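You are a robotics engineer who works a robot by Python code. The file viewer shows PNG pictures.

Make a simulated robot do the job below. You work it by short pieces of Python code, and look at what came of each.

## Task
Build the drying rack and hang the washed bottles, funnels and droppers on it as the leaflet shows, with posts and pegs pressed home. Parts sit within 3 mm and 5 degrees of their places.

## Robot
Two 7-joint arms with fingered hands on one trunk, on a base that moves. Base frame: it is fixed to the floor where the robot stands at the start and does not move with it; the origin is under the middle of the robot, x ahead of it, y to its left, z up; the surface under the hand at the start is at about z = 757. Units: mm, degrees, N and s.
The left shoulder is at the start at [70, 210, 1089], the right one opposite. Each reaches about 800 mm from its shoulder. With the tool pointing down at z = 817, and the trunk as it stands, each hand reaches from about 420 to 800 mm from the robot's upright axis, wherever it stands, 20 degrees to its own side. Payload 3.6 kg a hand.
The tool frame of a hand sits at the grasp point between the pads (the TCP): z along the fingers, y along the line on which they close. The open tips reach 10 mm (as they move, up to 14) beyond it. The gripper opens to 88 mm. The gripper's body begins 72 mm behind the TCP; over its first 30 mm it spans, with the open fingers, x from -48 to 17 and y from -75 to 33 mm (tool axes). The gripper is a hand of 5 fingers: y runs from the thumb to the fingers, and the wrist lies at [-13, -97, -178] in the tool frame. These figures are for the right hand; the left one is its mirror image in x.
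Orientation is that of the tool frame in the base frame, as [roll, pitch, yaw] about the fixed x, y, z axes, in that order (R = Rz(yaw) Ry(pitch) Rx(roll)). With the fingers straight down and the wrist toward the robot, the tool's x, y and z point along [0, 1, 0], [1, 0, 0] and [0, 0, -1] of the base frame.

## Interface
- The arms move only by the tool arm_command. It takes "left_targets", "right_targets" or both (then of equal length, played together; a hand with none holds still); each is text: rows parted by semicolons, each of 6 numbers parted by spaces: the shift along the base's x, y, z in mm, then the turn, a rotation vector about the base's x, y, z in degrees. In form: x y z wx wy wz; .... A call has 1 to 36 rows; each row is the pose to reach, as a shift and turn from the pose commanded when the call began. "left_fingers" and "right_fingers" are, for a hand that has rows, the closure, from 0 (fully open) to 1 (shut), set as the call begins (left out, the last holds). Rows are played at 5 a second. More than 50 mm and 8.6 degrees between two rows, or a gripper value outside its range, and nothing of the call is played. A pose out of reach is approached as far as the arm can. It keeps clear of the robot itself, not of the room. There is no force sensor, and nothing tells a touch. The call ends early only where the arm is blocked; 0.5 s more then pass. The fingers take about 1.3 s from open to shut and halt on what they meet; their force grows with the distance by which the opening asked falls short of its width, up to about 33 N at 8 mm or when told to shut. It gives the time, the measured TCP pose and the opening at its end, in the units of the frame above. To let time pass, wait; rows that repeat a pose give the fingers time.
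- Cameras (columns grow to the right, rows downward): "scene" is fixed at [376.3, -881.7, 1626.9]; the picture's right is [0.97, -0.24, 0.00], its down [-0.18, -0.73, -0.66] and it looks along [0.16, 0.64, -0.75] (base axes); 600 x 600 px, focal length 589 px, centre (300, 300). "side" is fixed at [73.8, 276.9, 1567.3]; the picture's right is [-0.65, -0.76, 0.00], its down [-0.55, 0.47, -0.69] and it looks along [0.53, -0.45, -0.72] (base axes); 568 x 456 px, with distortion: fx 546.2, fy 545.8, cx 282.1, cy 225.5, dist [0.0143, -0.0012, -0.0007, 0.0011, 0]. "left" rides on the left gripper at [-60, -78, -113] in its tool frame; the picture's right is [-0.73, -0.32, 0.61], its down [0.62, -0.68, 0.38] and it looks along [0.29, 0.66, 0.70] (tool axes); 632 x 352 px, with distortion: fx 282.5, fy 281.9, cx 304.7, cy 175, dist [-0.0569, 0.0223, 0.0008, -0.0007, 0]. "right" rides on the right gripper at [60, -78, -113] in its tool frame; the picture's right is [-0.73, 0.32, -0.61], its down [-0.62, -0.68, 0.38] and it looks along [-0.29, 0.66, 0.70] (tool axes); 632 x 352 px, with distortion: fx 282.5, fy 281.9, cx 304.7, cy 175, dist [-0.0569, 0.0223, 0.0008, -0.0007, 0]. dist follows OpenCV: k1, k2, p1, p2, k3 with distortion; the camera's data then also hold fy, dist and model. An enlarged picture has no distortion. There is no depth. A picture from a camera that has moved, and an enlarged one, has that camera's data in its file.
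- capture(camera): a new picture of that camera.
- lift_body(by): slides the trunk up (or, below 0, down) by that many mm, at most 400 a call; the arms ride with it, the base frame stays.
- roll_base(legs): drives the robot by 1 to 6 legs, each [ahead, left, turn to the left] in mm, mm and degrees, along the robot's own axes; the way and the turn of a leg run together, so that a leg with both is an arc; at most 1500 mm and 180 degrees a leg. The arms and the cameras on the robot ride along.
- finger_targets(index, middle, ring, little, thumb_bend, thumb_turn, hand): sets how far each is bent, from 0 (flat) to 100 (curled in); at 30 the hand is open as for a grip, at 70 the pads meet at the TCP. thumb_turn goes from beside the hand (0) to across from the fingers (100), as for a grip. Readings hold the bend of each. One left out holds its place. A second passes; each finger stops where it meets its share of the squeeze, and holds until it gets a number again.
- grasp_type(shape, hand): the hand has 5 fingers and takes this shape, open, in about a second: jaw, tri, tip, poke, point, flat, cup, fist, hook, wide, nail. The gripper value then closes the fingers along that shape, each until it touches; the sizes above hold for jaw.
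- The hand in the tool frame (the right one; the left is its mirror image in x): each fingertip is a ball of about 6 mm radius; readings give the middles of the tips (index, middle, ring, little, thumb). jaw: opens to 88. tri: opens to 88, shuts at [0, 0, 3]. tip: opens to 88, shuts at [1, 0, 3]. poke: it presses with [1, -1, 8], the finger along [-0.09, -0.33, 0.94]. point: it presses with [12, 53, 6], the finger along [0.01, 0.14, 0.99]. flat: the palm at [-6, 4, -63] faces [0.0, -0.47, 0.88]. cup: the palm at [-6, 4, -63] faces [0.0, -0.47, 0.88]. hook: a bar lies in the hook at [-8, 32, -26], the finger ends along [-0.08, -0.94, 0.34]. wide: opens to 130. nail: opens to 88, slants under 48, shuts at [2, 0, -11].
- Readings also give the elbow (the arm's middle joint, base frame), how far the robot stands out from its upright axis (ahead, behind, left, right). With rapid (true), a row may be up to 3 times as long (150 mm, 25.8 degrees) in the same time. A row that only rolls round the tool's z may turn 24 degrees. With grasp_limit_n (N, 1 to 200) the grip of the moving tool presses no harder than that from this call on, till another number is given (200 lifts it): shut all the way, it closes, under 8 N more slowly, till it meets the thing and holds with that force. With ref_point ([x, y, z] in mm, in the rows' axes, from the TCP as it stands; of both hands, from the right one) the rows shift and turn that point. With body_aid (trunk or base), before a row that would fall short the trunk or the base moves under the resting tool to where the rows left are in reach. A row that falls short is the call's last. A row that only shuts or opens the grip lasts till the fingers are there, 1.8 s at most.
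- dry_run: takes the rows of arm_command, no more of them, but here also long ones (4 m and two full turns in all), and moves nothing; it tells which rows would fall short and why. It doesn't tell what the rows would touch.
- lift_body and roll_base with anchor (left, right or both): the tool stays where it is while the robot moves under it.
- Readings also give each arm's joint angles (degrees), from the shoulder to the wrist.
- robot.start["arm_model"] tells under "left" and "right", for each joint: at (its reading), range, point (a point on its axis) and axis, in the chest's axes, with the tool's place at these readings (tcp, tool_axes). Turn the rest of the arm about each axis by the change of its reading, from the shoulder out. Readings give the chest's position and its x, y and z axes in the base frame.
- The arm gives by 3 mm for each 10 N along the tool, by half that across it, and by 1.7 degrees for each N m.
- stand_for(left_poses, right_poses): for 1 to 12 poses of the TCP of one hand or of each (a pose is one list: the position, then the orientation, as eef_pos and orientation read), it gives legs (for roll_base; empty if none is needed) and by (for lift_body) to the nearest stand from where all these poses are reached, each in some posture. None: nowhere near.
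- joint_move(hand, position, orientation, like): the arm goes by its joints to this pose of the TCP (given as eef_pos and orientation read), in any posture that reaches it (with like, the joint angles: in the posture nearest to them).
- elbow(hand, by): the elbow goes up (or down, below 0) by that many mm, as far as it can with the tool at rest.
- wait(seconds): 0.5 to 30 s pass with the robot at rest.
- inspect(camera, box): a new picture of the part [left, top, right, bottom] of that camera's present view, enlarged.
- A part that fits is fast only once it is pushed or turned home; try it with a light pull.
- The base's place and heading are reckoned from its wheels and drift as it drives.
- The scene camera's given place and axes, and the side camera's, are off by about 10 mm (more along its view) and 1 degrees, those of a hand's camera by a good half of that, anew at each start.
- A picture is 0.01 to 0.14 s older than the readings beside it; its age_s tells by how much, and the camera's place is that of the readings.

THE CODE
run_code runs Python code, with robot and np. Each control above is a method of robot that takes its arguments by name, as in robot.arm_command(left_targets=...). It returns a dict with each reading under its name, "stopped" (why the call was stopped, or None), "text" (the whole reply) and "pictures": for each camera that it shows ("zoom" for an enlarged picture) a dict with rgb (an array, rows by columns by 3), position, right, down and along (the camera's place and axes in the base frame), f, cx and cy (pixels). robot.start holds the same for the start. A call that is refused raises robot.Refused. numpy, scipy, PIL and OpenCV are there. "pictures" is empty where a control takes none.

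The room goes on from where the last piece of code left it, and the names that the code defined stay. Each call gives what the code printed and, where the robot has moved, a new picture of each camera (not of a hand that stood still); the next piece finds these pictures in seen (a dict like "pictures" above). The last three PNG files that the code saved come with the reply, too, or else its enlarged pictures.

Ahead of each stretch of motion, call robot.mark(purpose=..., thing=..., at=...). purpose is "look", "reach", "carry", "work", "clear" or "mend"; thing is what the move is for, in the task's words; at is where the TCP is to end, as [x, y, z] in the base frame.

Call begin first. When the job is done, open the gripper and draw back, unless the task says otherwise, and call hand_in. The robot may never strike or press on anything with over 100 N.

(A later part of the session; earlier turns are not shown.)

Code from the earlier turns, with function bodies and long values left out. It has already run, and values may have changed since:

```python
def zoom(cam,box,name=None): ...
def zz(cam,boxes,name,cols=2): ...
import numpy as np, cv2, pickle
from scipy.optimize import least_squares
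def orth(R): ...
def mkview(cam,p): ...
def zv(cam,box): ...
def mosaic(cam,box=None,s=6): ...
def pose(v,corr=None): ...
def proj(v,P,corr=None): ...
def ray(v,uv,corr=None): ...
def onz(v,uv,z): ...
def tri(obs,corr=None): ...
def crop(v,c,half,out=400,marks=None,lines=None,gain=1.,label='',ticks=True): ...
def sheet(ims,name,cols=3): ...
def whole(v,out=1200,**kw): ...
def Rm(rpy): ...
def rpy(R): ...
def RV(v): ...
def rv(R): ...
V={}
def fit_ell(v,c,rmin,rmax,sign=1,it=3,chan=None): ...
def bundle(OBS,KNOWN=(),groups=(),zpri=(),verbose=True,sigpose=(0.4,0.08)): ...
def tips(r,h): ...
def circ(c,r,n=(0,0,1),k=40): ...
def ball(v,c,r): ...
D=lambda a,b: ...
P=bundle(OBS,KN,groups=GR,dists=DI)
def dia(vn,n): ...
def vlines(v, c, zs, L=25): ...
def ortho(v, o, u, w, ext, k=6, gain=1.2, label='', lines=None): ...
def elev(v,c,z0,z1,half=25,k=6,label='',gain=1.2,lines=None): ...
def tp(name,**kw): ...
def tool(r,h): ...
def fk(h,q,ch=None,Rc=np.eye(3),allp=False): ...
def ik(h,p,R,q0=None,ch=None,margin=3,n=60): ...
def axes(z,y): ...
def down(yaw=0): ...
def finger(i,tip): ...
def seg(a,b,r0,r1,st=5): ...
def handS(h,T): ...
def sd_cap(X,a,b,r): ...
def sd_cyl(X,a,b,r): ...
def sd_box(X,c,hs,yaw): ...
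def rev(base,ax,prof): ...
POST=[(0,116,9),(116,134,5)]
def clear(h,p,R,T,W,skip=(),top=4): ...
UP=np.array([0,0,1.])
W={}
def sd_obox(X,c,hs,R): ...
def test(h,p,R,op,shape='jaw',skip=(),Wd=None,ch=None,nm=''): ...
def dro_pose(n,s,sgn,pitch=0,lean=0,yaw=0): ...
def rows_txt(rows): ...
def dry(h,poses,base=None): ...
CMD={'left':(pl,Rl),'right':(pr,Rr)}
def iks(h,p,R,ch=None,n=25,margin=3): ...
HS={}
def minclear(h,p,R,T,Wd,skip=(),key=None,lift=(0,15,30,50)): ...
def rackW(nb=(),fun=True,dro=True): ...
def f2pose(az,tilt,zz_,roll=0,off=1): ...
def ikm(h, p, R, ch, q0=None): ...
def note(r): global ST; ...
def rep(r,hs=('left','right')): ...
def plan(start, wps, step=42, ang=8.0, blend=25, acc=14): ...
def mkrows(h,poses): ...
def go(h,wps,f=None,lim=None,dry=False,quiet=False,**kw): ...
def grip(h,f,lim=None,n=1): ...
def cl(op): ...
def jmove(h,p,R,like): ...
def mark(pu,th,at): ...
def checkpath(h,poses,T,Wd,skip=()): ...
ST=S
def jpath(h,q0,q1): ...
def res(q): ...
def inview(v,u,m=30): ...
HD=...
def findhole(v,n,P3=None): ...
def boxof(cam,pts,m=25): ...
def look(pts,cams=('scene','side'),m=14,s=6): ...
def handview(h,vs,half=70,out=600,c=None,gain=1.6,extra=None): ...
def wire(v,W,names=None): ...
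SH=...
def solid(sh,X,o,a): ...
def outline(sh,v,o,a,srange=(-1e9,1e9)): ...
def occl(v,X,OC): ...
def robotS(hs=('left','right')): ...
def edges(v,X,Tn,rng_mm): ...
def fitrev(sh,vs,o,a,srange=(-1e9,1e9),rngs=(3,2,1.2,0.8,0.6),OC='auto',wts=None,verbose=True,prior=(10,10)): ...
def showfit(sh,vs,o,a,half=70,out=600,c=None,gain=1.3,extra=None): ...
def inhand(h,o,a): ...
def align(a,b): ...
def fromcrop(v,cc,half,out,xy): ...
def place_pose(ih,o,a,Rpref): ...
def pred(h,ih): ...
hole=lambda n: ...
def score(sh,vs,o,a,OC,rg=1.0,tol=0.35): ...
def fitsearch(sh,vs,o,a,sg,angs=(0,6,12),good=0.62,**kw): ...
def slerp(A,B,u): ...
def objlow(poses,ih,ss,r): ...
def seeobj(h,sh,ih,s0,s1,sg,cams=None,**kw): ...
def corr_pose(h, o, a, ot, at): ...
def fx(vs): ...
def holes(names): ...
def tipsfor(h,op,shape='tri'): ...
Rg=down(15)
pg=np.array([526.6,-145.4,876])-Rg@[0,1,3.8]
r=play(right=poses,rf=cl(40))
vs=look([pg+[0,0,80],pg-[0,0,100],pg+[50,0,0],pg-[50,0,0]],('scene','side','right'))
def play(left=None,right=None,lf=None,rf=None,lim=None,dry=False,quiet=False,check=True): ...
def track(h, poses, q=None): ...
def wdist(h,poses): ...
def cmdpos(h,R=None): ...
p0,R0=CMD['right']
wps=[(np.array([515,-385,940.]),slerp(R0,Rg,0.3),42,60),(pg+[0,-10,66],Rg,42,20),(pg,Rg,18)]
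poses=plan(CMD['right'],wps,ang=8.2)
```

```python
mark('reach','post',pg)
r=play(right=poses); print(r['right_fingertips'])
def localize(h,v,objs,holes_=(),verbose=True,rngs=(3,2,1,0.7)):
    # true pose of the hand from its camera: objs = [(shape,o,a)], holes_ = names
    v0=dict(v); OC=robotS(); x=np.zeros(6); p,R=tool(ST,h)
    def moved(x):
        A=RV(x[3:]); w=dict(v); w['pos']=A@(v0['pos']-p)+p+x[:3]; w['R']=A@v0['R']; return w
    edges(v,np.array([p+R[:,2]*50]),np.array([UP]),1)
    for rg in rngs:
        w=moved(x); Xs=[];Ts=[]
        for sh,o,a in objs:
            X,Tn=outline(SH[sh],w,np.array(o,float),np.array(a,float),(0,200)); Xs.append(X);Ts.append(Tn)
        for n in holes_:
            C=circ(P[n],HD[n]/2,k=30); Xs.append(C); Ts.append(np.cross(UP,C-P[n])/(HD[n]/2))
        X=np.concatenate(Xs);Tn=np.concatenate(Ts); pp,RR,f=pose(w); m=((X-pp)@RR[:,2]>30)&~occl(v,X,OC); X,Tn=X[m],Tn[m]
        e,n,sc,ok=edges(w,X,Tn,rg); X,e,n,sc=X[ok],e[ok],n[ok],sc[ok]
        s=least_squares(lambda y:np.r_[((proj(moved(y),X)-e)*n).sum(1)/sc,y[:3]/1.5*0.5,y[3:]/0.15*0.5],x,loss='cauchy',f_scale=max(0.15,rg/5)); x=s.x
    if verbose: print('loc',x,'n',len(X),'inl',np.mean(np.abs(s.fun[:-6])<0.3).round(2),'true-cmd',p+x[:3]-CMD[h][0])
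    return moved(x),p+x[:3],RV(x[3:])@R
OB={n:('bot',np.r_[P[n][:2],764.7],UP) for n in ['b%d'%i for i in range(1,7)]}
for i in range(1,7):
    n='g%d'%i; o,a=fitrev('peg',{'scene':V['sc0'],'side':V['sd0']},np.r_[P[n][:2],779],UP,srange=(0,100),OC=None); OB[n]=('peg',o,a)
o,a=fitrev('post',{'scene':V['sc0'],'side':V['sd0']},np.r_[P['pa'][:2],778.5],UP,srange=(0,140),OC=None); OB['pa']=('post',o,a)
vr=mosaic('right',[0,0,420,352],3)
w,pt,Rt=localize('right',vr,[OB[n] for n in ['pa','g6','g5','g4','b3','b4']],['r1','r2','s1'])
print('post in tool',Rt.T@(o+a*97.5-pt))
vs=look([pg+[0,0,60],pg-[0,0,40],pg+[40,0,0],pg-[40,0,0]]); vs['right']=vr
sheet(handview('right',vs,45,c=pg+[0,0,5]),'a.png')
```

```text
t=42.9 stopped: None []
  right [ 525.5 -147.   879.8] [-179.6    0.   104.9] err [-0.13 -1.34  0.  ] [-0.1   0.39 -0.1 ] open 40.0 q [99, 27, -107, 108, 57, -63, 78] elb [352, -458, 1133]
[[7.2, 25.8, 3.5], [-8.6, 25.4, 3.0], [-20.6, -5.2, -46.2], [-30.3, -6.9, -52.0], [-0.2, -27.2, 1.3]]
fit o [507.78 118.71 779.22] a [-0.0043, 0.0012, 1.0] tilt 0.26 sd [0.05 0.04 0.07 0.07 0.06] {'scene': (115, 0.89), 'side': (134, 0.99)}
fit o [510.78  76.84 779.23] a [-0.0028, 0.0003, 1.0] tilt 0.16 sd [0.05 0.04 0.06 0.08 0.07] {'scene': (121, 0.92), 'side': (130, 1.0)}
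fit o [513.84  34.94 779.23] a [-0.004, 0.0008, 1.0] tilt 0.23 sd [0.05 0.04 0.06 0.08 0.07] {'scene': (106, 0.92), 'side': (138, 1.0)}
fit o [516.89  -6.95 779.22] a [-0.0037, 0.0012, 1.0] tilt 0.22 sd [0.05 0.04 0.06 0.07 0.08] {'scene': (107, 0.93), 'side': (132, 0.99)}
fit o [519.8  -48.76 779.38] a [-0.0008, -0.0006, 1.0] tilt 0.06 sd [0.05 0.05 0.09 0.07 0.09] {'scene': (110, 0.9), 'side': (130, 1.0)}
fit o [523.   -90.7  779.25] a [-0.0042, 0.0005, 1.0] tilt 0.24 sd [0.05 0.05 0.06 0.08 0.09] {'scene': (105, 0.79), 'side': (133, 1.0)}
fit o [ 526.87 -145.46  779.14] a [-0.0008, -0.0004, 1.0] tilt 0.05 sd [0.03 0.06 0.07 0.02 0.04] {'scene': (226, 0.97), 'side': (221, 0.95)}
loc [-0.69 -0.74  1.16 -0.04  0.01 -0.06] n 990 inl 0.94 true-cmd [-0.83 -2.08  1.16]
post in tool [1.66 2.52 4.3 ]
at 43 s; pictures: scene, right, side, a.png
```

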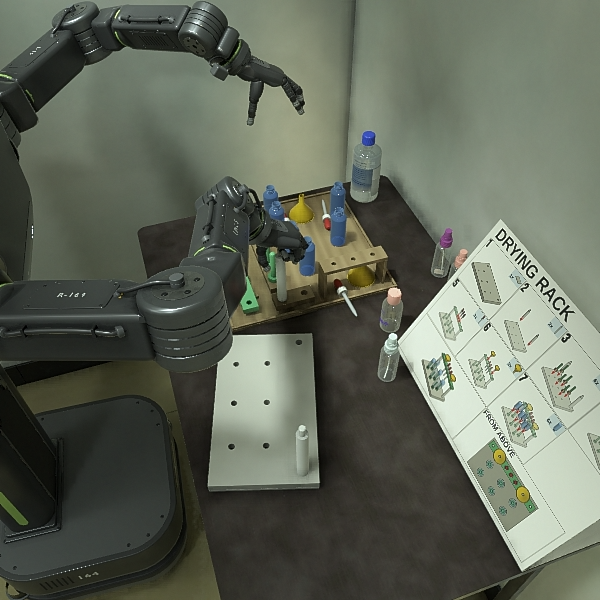

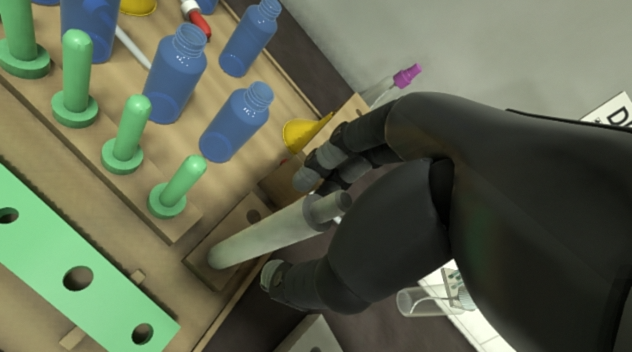

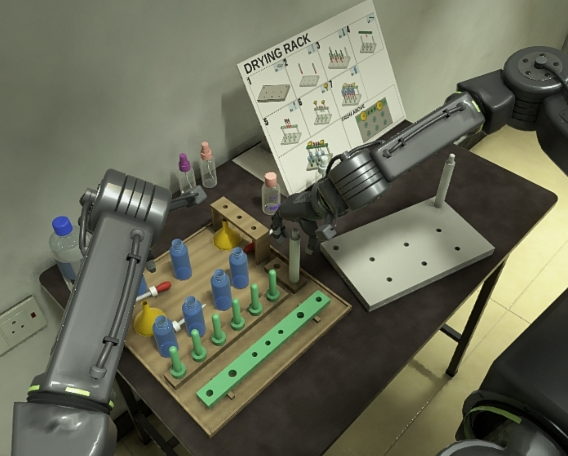

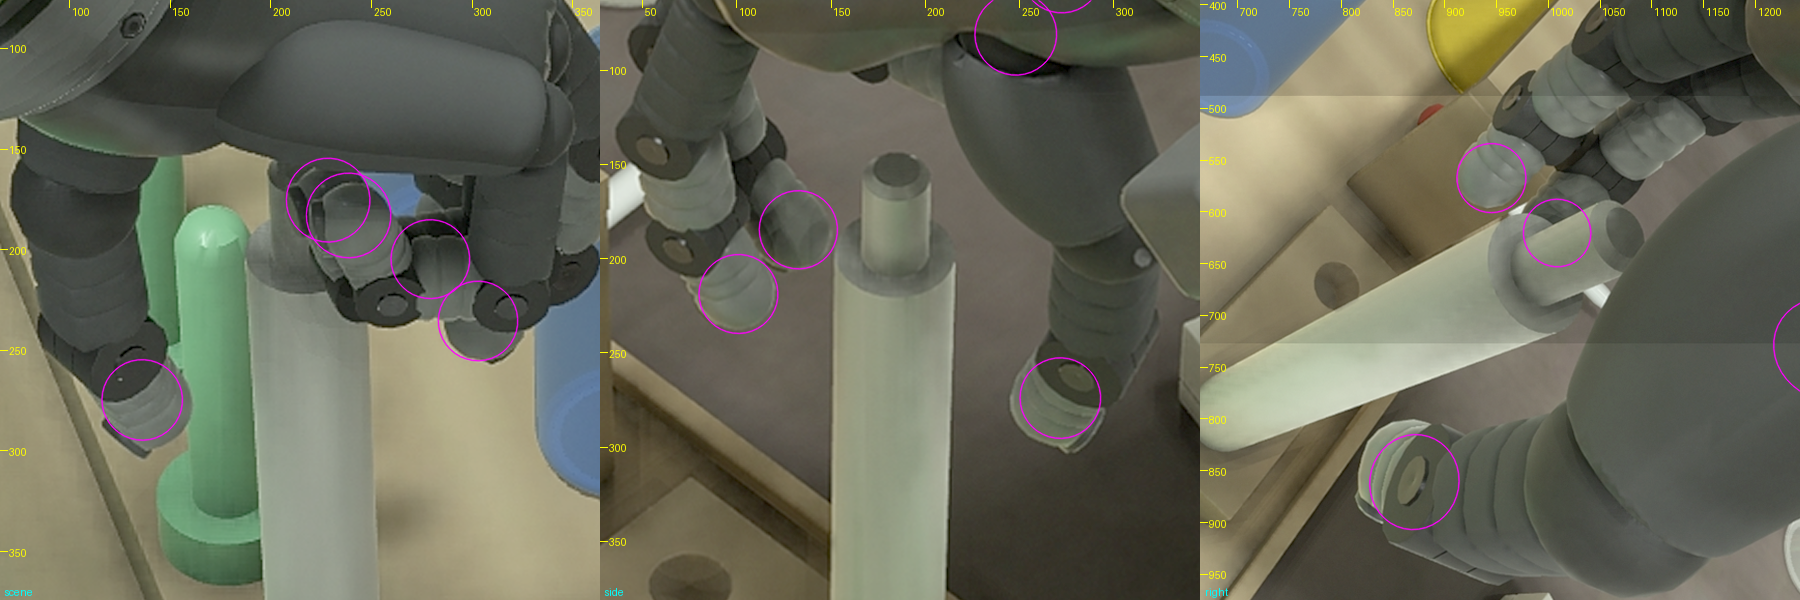

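```python
p0,R0=CMD['right']; p1=p0+R0@[1.3,1.2,0]
r=play(right=[(p1,R0)]*4,rf=1,lim=9); print(r['right_fingertips'])
mark('carry','post',P['PA']+[0,0,100])
r=go('right',[(p1+[0,0,19],R0,8)]); print(r['right_fingertips'])
IH=(np.array([0,1,101.]),np.array([0,0,-1.]))
vs,o,a=seeobj('right','post',IH,-25,135,97,wts={'right':0.15}); IH=inhand('right',o,a); print(IH,IH[0]+97*IH[1])
sheet(showfit('post',vs,o,a,85),'a.png')
```

```text
t=44.2 stopped: None []
  right [ 526.5 -144.   880.4] [-179.6    0.   105. ] err [0.04 0.09 0.6 ] [-0.1   0.39 -0.  ] open 9.9 q [99, 26, -107, 108, 57, -63, 78] elb [353, -452, 1129]
[[7.7, 8.9, 3.6], [-7.3, 7.5, 3.7], [-20.6, -5.2, -46.2], [-30.3, -6.9, -52.0], [0.3, -17.1, 2.7]]
t=45.5 stopped: None []
  right [ 524.7 -144.4  898.4] [-179.6    0.   105. ] err [-1.76 -0.31 -0.4 ] [-0.1   0.39 -0.  ] open 10.4 q [101, 27, -105, 108, 59, -64, 77] elb [349, -457, 1141]
[[7.9, 8.5, 3.2], [-7.2, 7.4, 2.9], [-21.0, -6.1, -53.0], [-31.1, -6.6, -57.9], [0.5, -15.3, 1.9]]
fit o [ 524.76 -147.97  798.03] a [-0.0016, 0.0208, 0.9998] tilt 1.20 sd [0.03 0.04 0.07 0.03 0.04] {'scene': (188, 0.93), 'side': (216, 0.9), 'right': (147, 0.5)}
 score 0.93
 moved in hand [-1.03 -1.8   0.61] 1.19
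(array([ -3.47,  -0.16, 100.37]), array([ 0.02, -0.  , -1.  ])) [-1.47 -0.47  3.4 ]
at 47 s; pictures: scene, right, side, a.png
```

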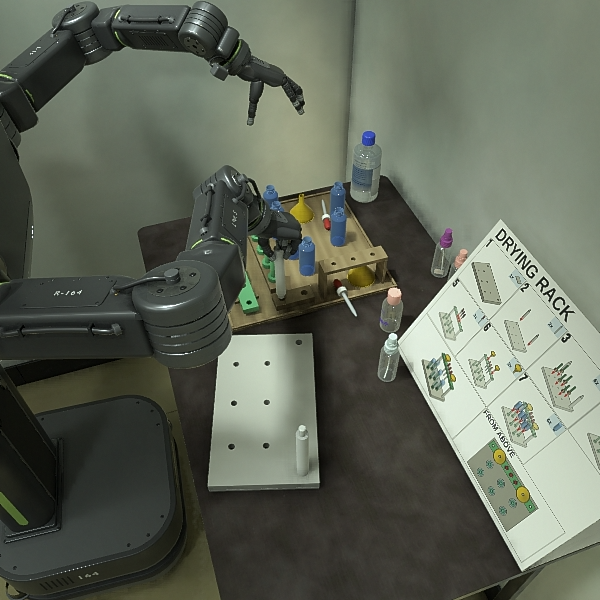

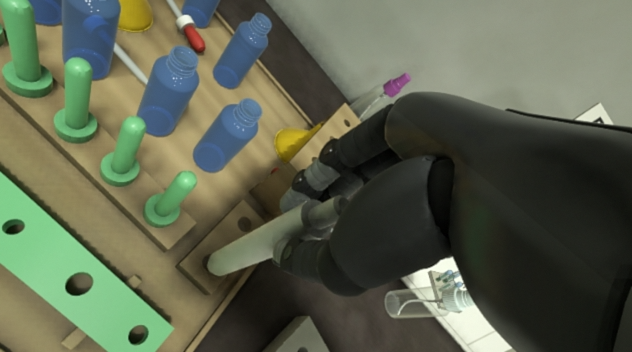

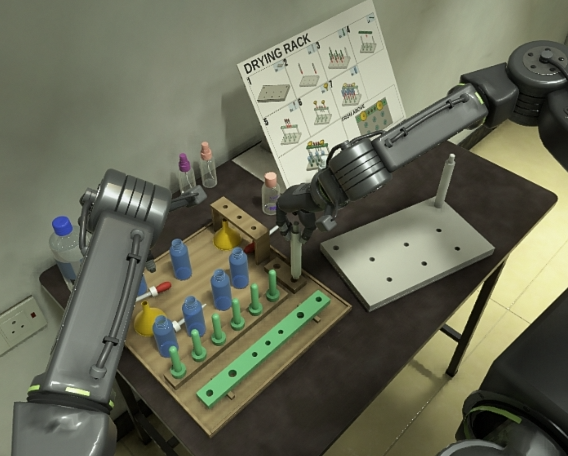

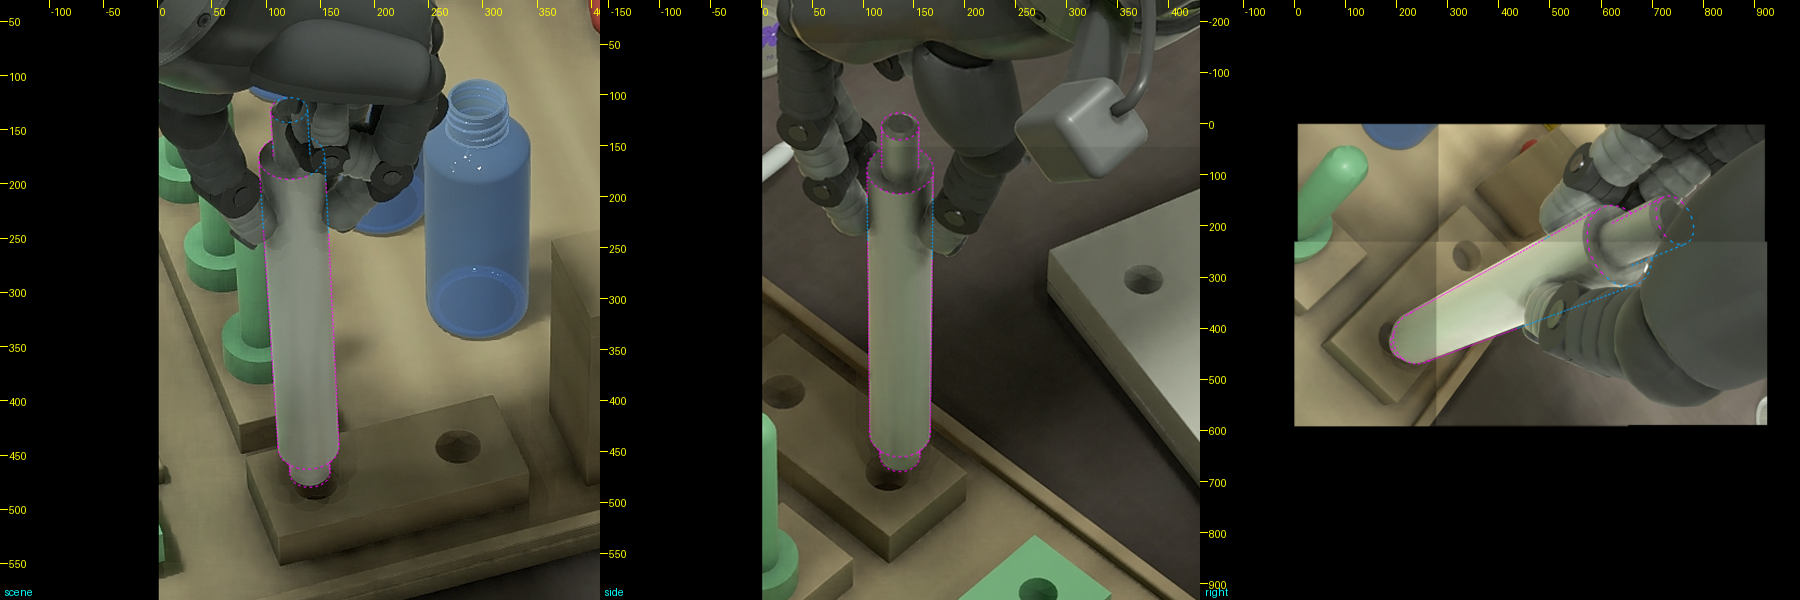

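```python
W.pop('pa',None); OB.pop('pa',None)
pT,RT=corr_pose('right',o,a,P['PA']+[0,0,16],UP); p0,R0=CMD['right']
r=go('right',[((p0+pT)/2+[0,10,16],slerp(R0,RT,.5),35,60),(pT+[0,0,9],RT,35,8),(pT,RT,8)]); print(r['right_fingertips'])
def fine(h,sh,ih,s0,s1,sg,**kw):
    o,a=pred(h,ih); vs=look([o+a*s0,o+a*s1],('scene','side',h),m=20)
    o2,a2=fitsearch(sh,vs,o,a,sg,wts={h:0.1},**kw); return vs,o2,a2
vs,o,a=fine('right','post',IH,-25,135,97); print('tip-hole',o-12*a-P['PA'])
sheet(showfit('post',vs,o,a,85,500,extra=hole('PA'))+showfit('post',vs,o,a,22,500,c=o-8*a,extra=hole('PA')),'b.png')
```

```text
t=48.5 stopped: None []
  right [ 533.9 -258.1  896.5] [179.9  -0.9 105. ] err [ 0.45 -1.51  0.75] [-0.3   0.04 -0.  ] open 9.8 q [102, 46, -108, 114, 61, -57, 64] elb [297, -547, 1134]
[[8.5, 9.0, 4.2], [-7.2, 7.4, 2.9], [-21.3, -3.7, -55.8], [-31.0, -5.4, -58.5], [0.5, -15.3, 1.9]]
fit o [ 531.96 -259.8   796.46] a [-0.0012, 0.0092, 1.0] tilt 0.53 sd [0.03 0.04 0.07 0.03 0.04] {'scene': (172, 0.93), 'side': (221, 0.94), 'right': (169, 0.88)}
 score 0.94
tip-hole [ 0.38 -1.53  5.53]
at 49 s; pictures: scene, right, side, b.png
```

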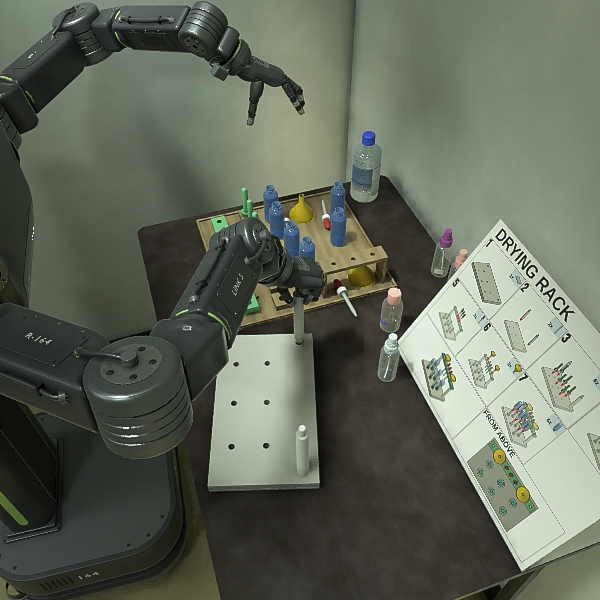

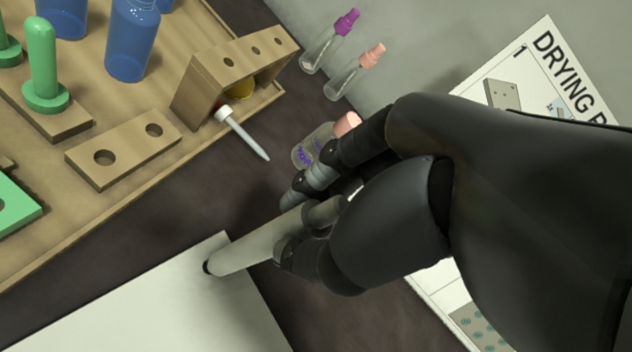

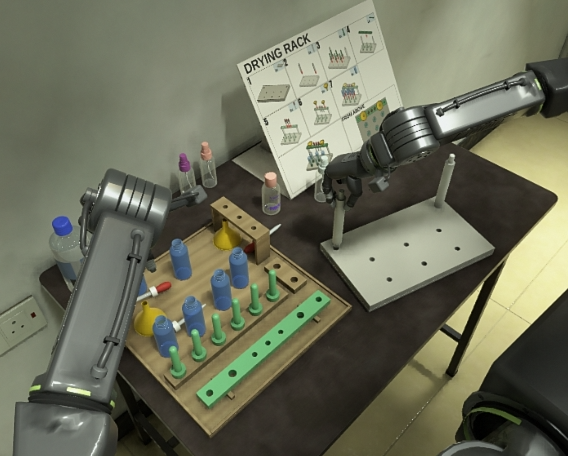

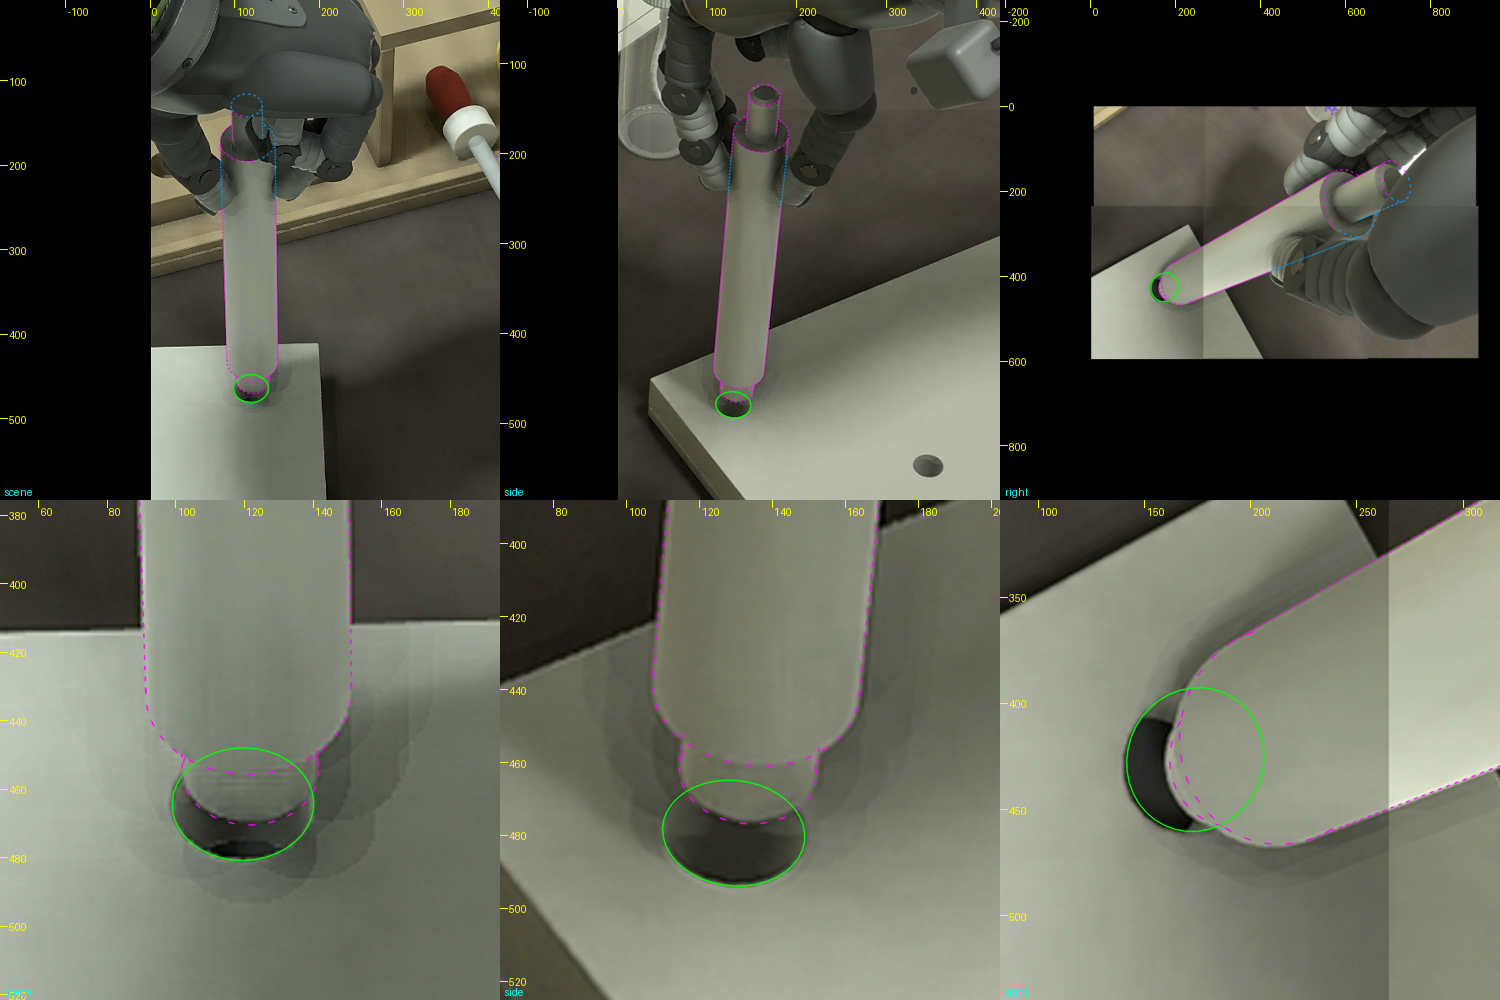

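```python
p1,R1=corr_pose('right',o,a,P['PA']+[0,0,0],UP)
mark('work','post',p1)
r=play(right=[(p1+[0,0,z],R1) for z in (15.5,13.5,11.5,9,6,3,0,-2)]); print(r['right_fingertips'])
def seat(n,sh,top=135,show=True):
    vs=look([P[n],P[n]+top*UP],('scene','side','right'),m=20); o,a=fitsearch(sh,fx(vs),P[n],UP,0,angs=(0,4),srange=(1,140)); print('seat',n,o-P[n],'in hand',inhand('right',o,a)[0])
    if show: sheet(showfit(sh,vs,o,a,22,500,c=o+4*a),'b.png')
    return vs,o,a
vs,o,a=seat('PA','post')
if abs(o[2]-P['PA'][2])<3 and np.linalg.norm((o-P['PA'])[:2])<1:
    r=play(right=[(p1+[0,0,z],R1) for z in (-5,-8,-8)]); print(r['right_fingertips'])
    vs,o,a=seat('PA','post')
```

```text
t=50.4 stopped: None []
  right [ 533.1 -257.1  878.6] [179.9  -1.9 104.9] err [-0.11 -1.01  2.37] [ 0.14  0.23 -0.1 ] open 9.8 q [100, 46, -108, 113, 58, -55, 65] elb [296, -547, 1124]
[[8.5, 9.0, 4.2], [-7.2, 7.4, 2.9], [-21.3, -3.7, -55.8], [-31.0, -5.4, -58.5], [0.5, -15.3, 1.9]]
fit o [ 531.6  -258.39  779.44] a [-0.0007, 0.0017, 1.0] tilt 0.10 sd [0.04 0.06 0.1  0.04 0.05] {'scene': (135, 0.98), 'side': (185, 0.95)}
 score 0.88
seat PA [ 0.01 -0.02  0.51] in hand [-4.15 -1.95 99.08]
t=51.1 stopped: None []
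  right [ 532.7 -256.5  876.9] [179.6  -1.9 105. ] err [-0.51 -0.41  6.67] [ 0.22 -0.05 -0.01] open 10.6 q [100, 46, -108, 113, 58, -55, 65] elb [295, -546, 1122]
[[7.1, 7.9, 3.6], [-7.2, 8.4, 3.1], [-22.9, -3.1, -55.0], [-31.6, -5.3, -60.4], [0.5, -15.3, 1.9]]
fit o [ 531.6  -258.42  779.24] a [-0.0001, 0.0013, 1.0] tilt 0.08 sd [0.04 0.06 0.1  0.04 0.05] {'scene': (134, 0.96), 'side': (182, 0.95)}
 score 0.88
seat PA [ 0.01 -0.04  0.31] in hand [-4.8  -2.24 97.54]
at 51 s; pictures: scene, right, side, b.png
```

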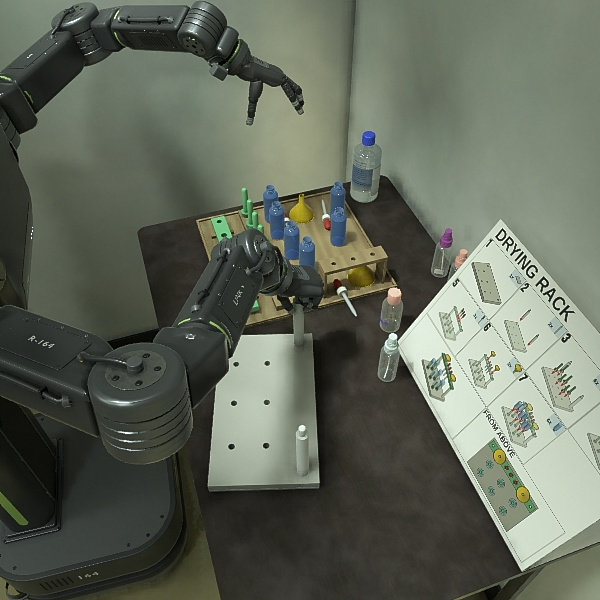

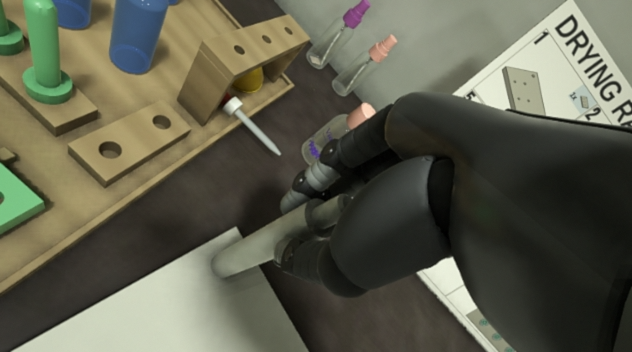

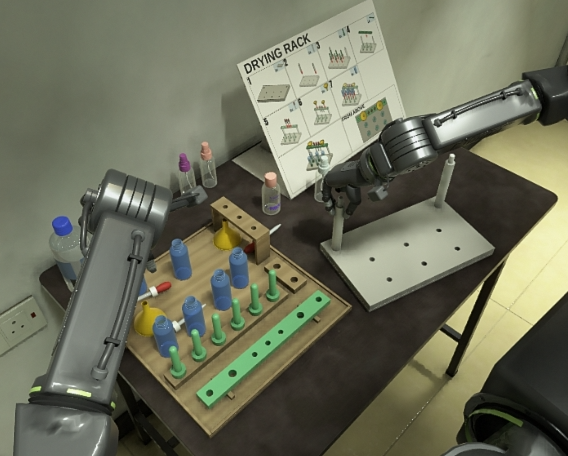

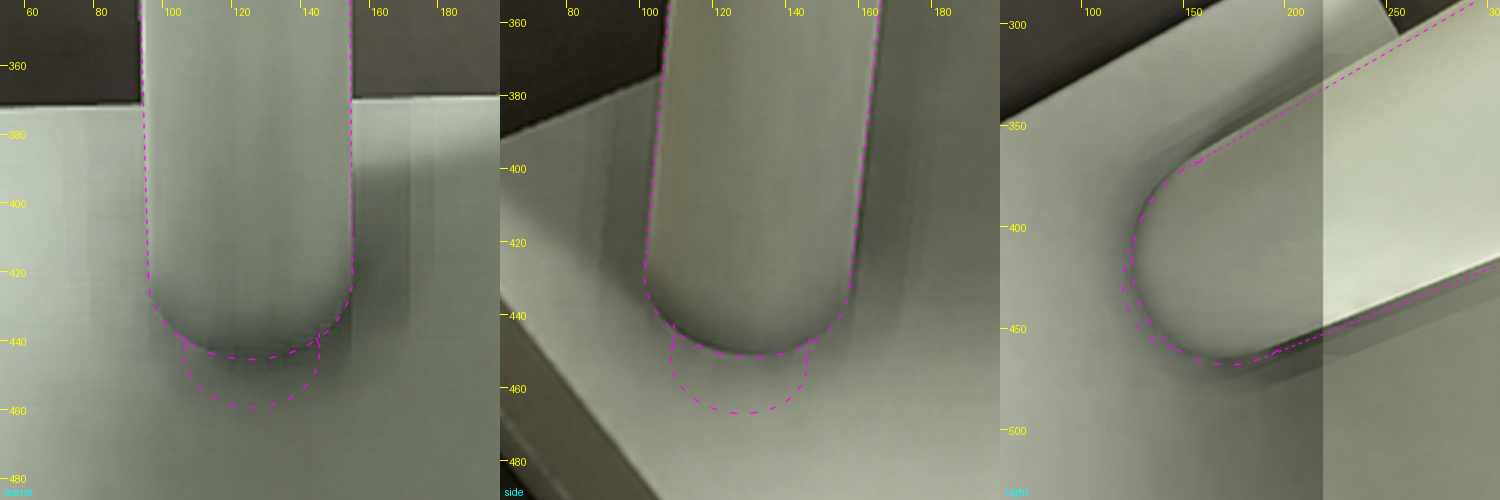

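```python
r=play(right=[(p1+[0,0,z],R1) for z in (-3,1,2.5)]); print(r['right_fingertips'])
vs,o,a=seat('PA','post'); holes(['h1','h3','h6'])
```

```text
t=52.0 stopped: None []
  right [ 533.8 -257.4  880.1] [-180.    -1.9  105. ] err [ 0.59 -1.31 -0.63] [0.11 0.33 0.01] open 10.3 q [101, 46, -109, 114, 59, -55, 66] elb [296, -547, 1126]
[[6.7, 8.7, 3.5], [-7.2, 8.4, 3.1], [-22.9, -3.1, -55.0], [-31.6, -5.3, -60.4], [0.5, -15.3, 1.9]]
fit o [ 531.62 -258.41  779.26] a [-0.0005, -0.0011, 1.0] tilt 0.07 sd [0.04 0.06 0.09 0.04 0.05] {'scene': (142, 0.96), 'side': (186, 0.95)}
 score 0.89
seat PA [ 0.02 -0.03  0.34] in hand [ -3.75  -2.37 100.77]
{'h1': [[-0.05, 0.08, 0.0], [-0.04, 0.04, 0.0]], 'h3': [[-0.02, 0.02, -0.0], [-0.04, 0.03, 0.0]], 'h6': [[-0.01, 0.05, 0.0], [-0.08, 0.08, 0.0]]}
at 52 s; pictures: scene, side, b.png
```

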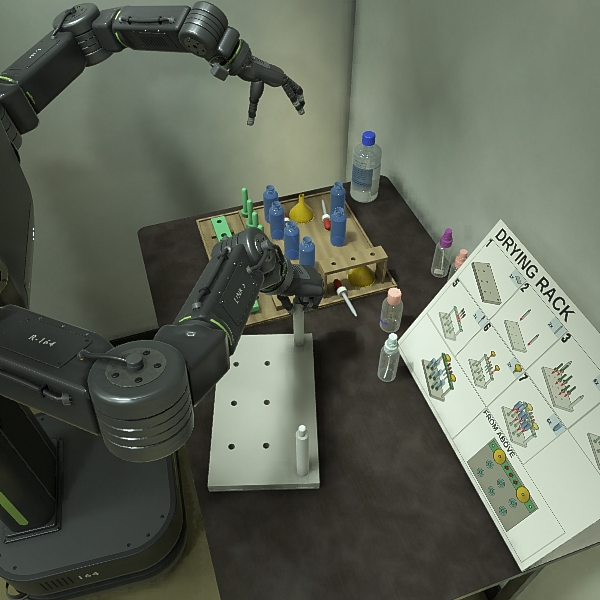

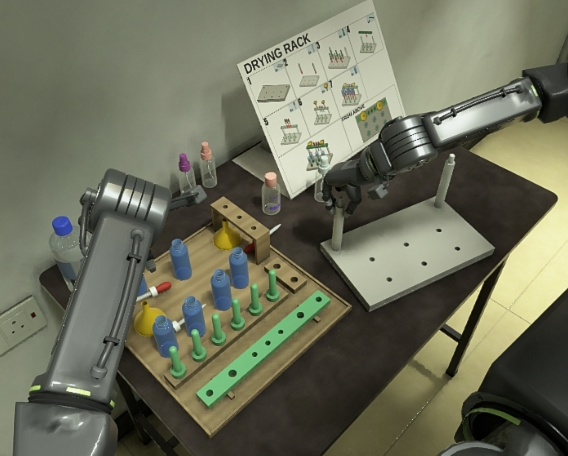

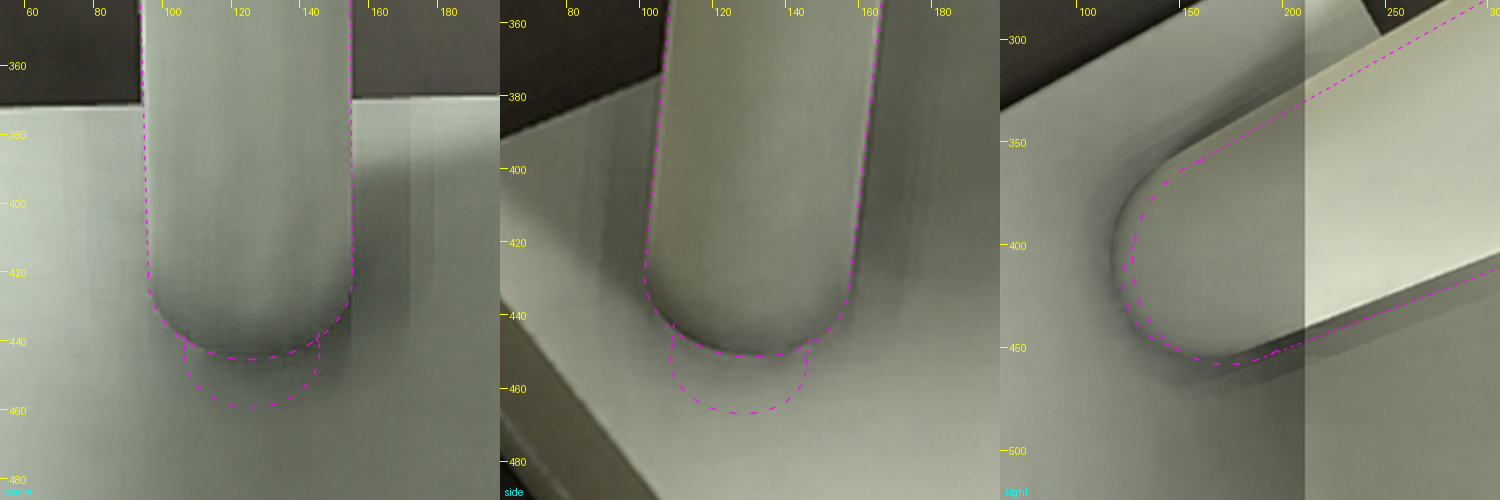

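```python
W['PA']=rev(P['PA'],UP,POST)
def pegpose(n,yaw): 
    R=down(yaw); o,a=OB[n][1:]; return o+a*59-R@[0,0.5,3.8],R
for i in range(6,0,-1):
    Wd={k:v for k,v in W.items() if k not in ['g%d'%k for k in range(i,7)]}
    print('g%d'%i,[(yw,minclear('right',*pegpose('g%d'%i,yw),tipsfor('right',24),Wd,key=('right',24))) for yw in (15,30,45,60)])
for i in range(1,7):
    n='h%d'%i; print(n,[(yw,int(wdist('right',[(P[n]+UP*63,down(yw)),(P[n]+UP*100,down(yw))]).min()),minclear('right',P[n]+UP*63,down(yw),tipsfor('right',24),{k:W[k] for k in('PA','PB')},key=('right',24))[0]) for yw in (15,30,45,60)])
pg,Rg=pegpose('g6',30); p0,R0=CMD['right']
poses=[(p0,R0)]+plan(CMD['right'],[(p0+[0,0,52],R0,25,22),(pg+[0,-8,45],Rg,42,25),(pg,Rg,14)])
print(len(poses),checkpath('right',poses,tipsfor('right',28),W,['g6']))
mark('reach','peg',pg)
r=play(right=poses,rf=cl(28)); print(r['right_fingertips'])
def locate(h,box=None,holes_=(),s=3):
    v=mosaic(h,box or ([0,0,420,352] if h=='right' else [212,0,632,352]),s)
    return localize(h,v,list(OB.values()),holes_)
w,pt,Rt=locate('right',holes_=['r1','r2','r3'])
o,a=OB['g6'][1:]; print('peg in tool',Rt.T@(o+a*59-pt))
vs=look([pg+[0,0,60],pg-[0,0,40],pg+[40,0,0],pg-[40,0,0]]); vs['right']=w
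sheet(handview('right',vs,45,500,c=pg+[0,0,5]),'a.png')
```

```text
g6 [(15, (22.3, 'g5', 'indextip')), (30, (17.0, 'g5', 'index')), (45, (10.7, 'g5', 'index')), (60, (5.5, 'g5', 'index'))]
g5 [(15, (19.9, 'b3', 'middle')), (30, (15.7, 'b3', 'middle')), (45, (11.2, 'g4', 'index')), (60, (6.0, 'g4', 'index'))]
g4 [(15, (14.9, 'b3', 'middle')), (30, (17.2, 'g3', 'index')), (45, (10.9, 'g3', 'index')), (60, (5.7, 'g3', 'index'))]
g3 [(15, (4.1, 'b2', 'middle')), (30, (1.8, 'b2', 'middle')), (45, (4.9, 'b2', 'middle')), (60, (5.4, 'g2', 'index'))]
g2 [(15, (14.6, 'b1', 'index')), (30, (10.5, 'b1', 'middle')), (45, (9.0, 'b1', 'middle')), (60, (5.5, 'g1', 'index'))]
g1 [(15, (9.5, 'b1', 'middle')), (30, (14.0, 'b1', 'middletip')), (45, (17.7, 'b1', 'ring')), (60, (20.6, 'b1', 'little'))]
h1 [(15, 254, 66.1), (30, 265, 66.6), (45, 283, 70.7), (60, 306, 65.1)]
h2 [(15, 240, 99), (30, 258, 99), (45, 281, 99), (60, 306, 99)]
h3 [(15, 253, 65.4), (30, 276, 63.3), (45, 300, 65.3), (60, 326, 69.6)]
h4 [(15, 306, 23.2), (30, 318, 18.3), (45, 337, 18.6), (60, 361, 23.8)]
h5 [(15, 295, 84.9), (30, 313, 82.2), (45, 335, 70.5), (60, 360, 61.0)]
h6 [(15, 305, 16.1), (30, 327, 19.1), (45, 352, 22.8), (60, 377, 23.7)]
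13 ((2.9, 'PA', 'thumbtip'), 0)
t=56.0 stopped: None []
  right [523.  -91.6 842.2] [-179.9   -0.1  119.8] err [ 0.68 -0.69  0.15] [ 0.04  0.14 -0.2 ] open 29.2 q [94, 20, -107, 101, 55, -53, 67] elb [366, -422, 1104]
[[8.1, 19.3, 2.3], [-7.2, 18.9, 3.2], [-20.4, -5.7, -45.7], [-31.0, -6.9, -51.9], [0.2, -21.3, 2.2]]
loc [-0.71 -0.11 -0.07 -0.07 -0.18  0.05] n 1262 inl 0.95 true-cmd [-0.03 -0.8   0.09]
peg in tool [0.68 0.92 3.89]
at 56 s; pictures: scene, right, side, a.png
```

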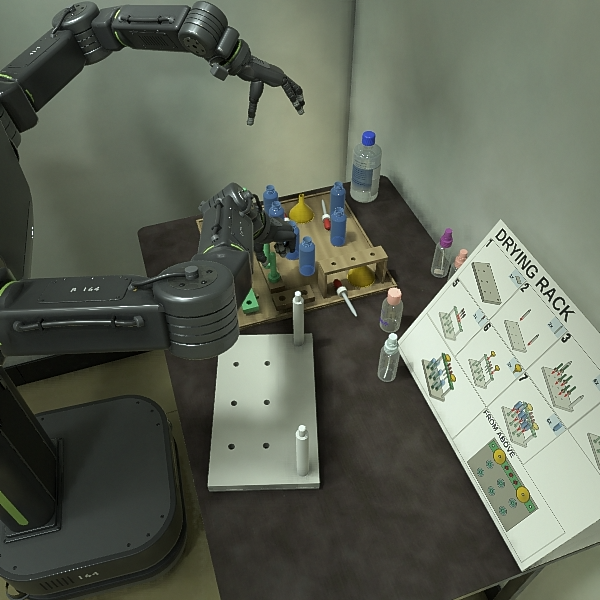

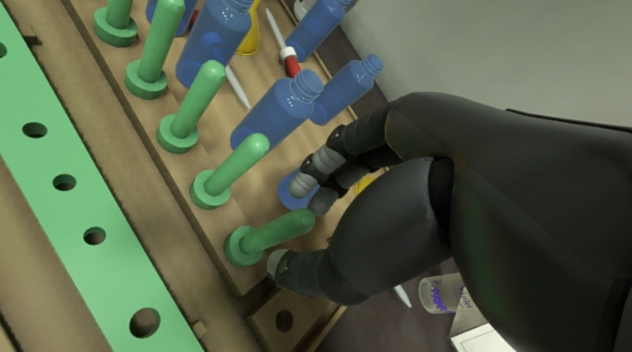

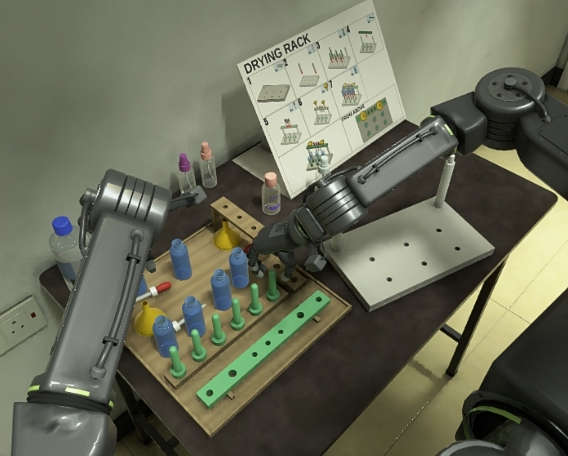

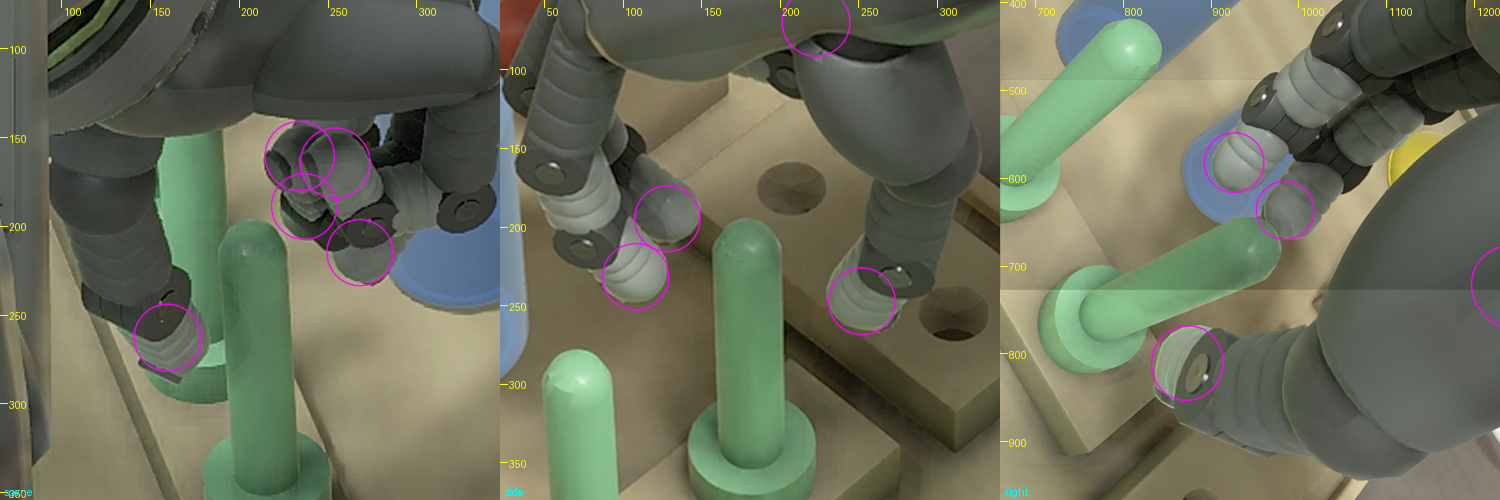

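```python
r=grip('right',1,lim=8); print(r['right_fingertips'])
p0,R0=CMD['right']; mark('carry','peg',P['h6']+[0,0,63])
r=go('right',[(p0+[0,0,20],R0,8)]); print(r['right_fingertips'])
IH=(np.array([0,0,62.5]),np.array([0,0,-1.]))
vs,o,a=fine('right','peg',IH,-20,75,59); IH=inhand('right',o,a); print(IH,IH[0]+59*IH[1])
sheet(showfit('peg',vs,o,a,50,500)+showfit('peg',vs,o,a,20,500,c=o),'a.png')
```

```text
t=57.7 stopped: None []
  right [523.1 -91.6 842.4] [-179.9   -0.1  119.8] err [ 0.78 -0.69  0.35] [ 0.04  0.14 -0.2 ] open 3.2 q [94, 20, -107, 101, 55, -53, 67] elb [366, -422, 1104]
[[6.8, 8.9, 4.3], [-7.8, 6.6, 2.8], [-20.9, -4.9, -48.0], [-30.1, -6.9, -53.0], [-0.8, -8.8, 3.4]]
t=59.1 stopped: None []
  right [522.9 -91.7 862.3] [-179.9   -0.1  119.8] err [ 0.58 -0.79  0.25] [ 0.04  0.14 -0.2 ] open 3.9 q [97, 20, -107, 102, 59, -54, 66] elb [363, -426, 1120]
[[8.5, 9.6, 4.5], [-8.1, 5.4, 2.3], [-21.5, -3.4, -55.2], [-31.1, -4.4, -59.6], [-0.7, -8.1, 2.1]]
fit o [521.7  -95.69 799.55] a [0.0348, 0.0852, 0.9958] tilt 5.28 sd [0.04 0.05 0.06 0.1  0.12] {'scene': (124, 0.91), 'side': (121, 0.99), 'right': (87, 0.43)}
 score 0.91
(array([-2.97, -2.91, 62.75]), array([ 0.06,  0.07, -1.  ])) [0.47 1.27 4.  ]
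at 60 s; pictures: scene, right, side, a.png
```

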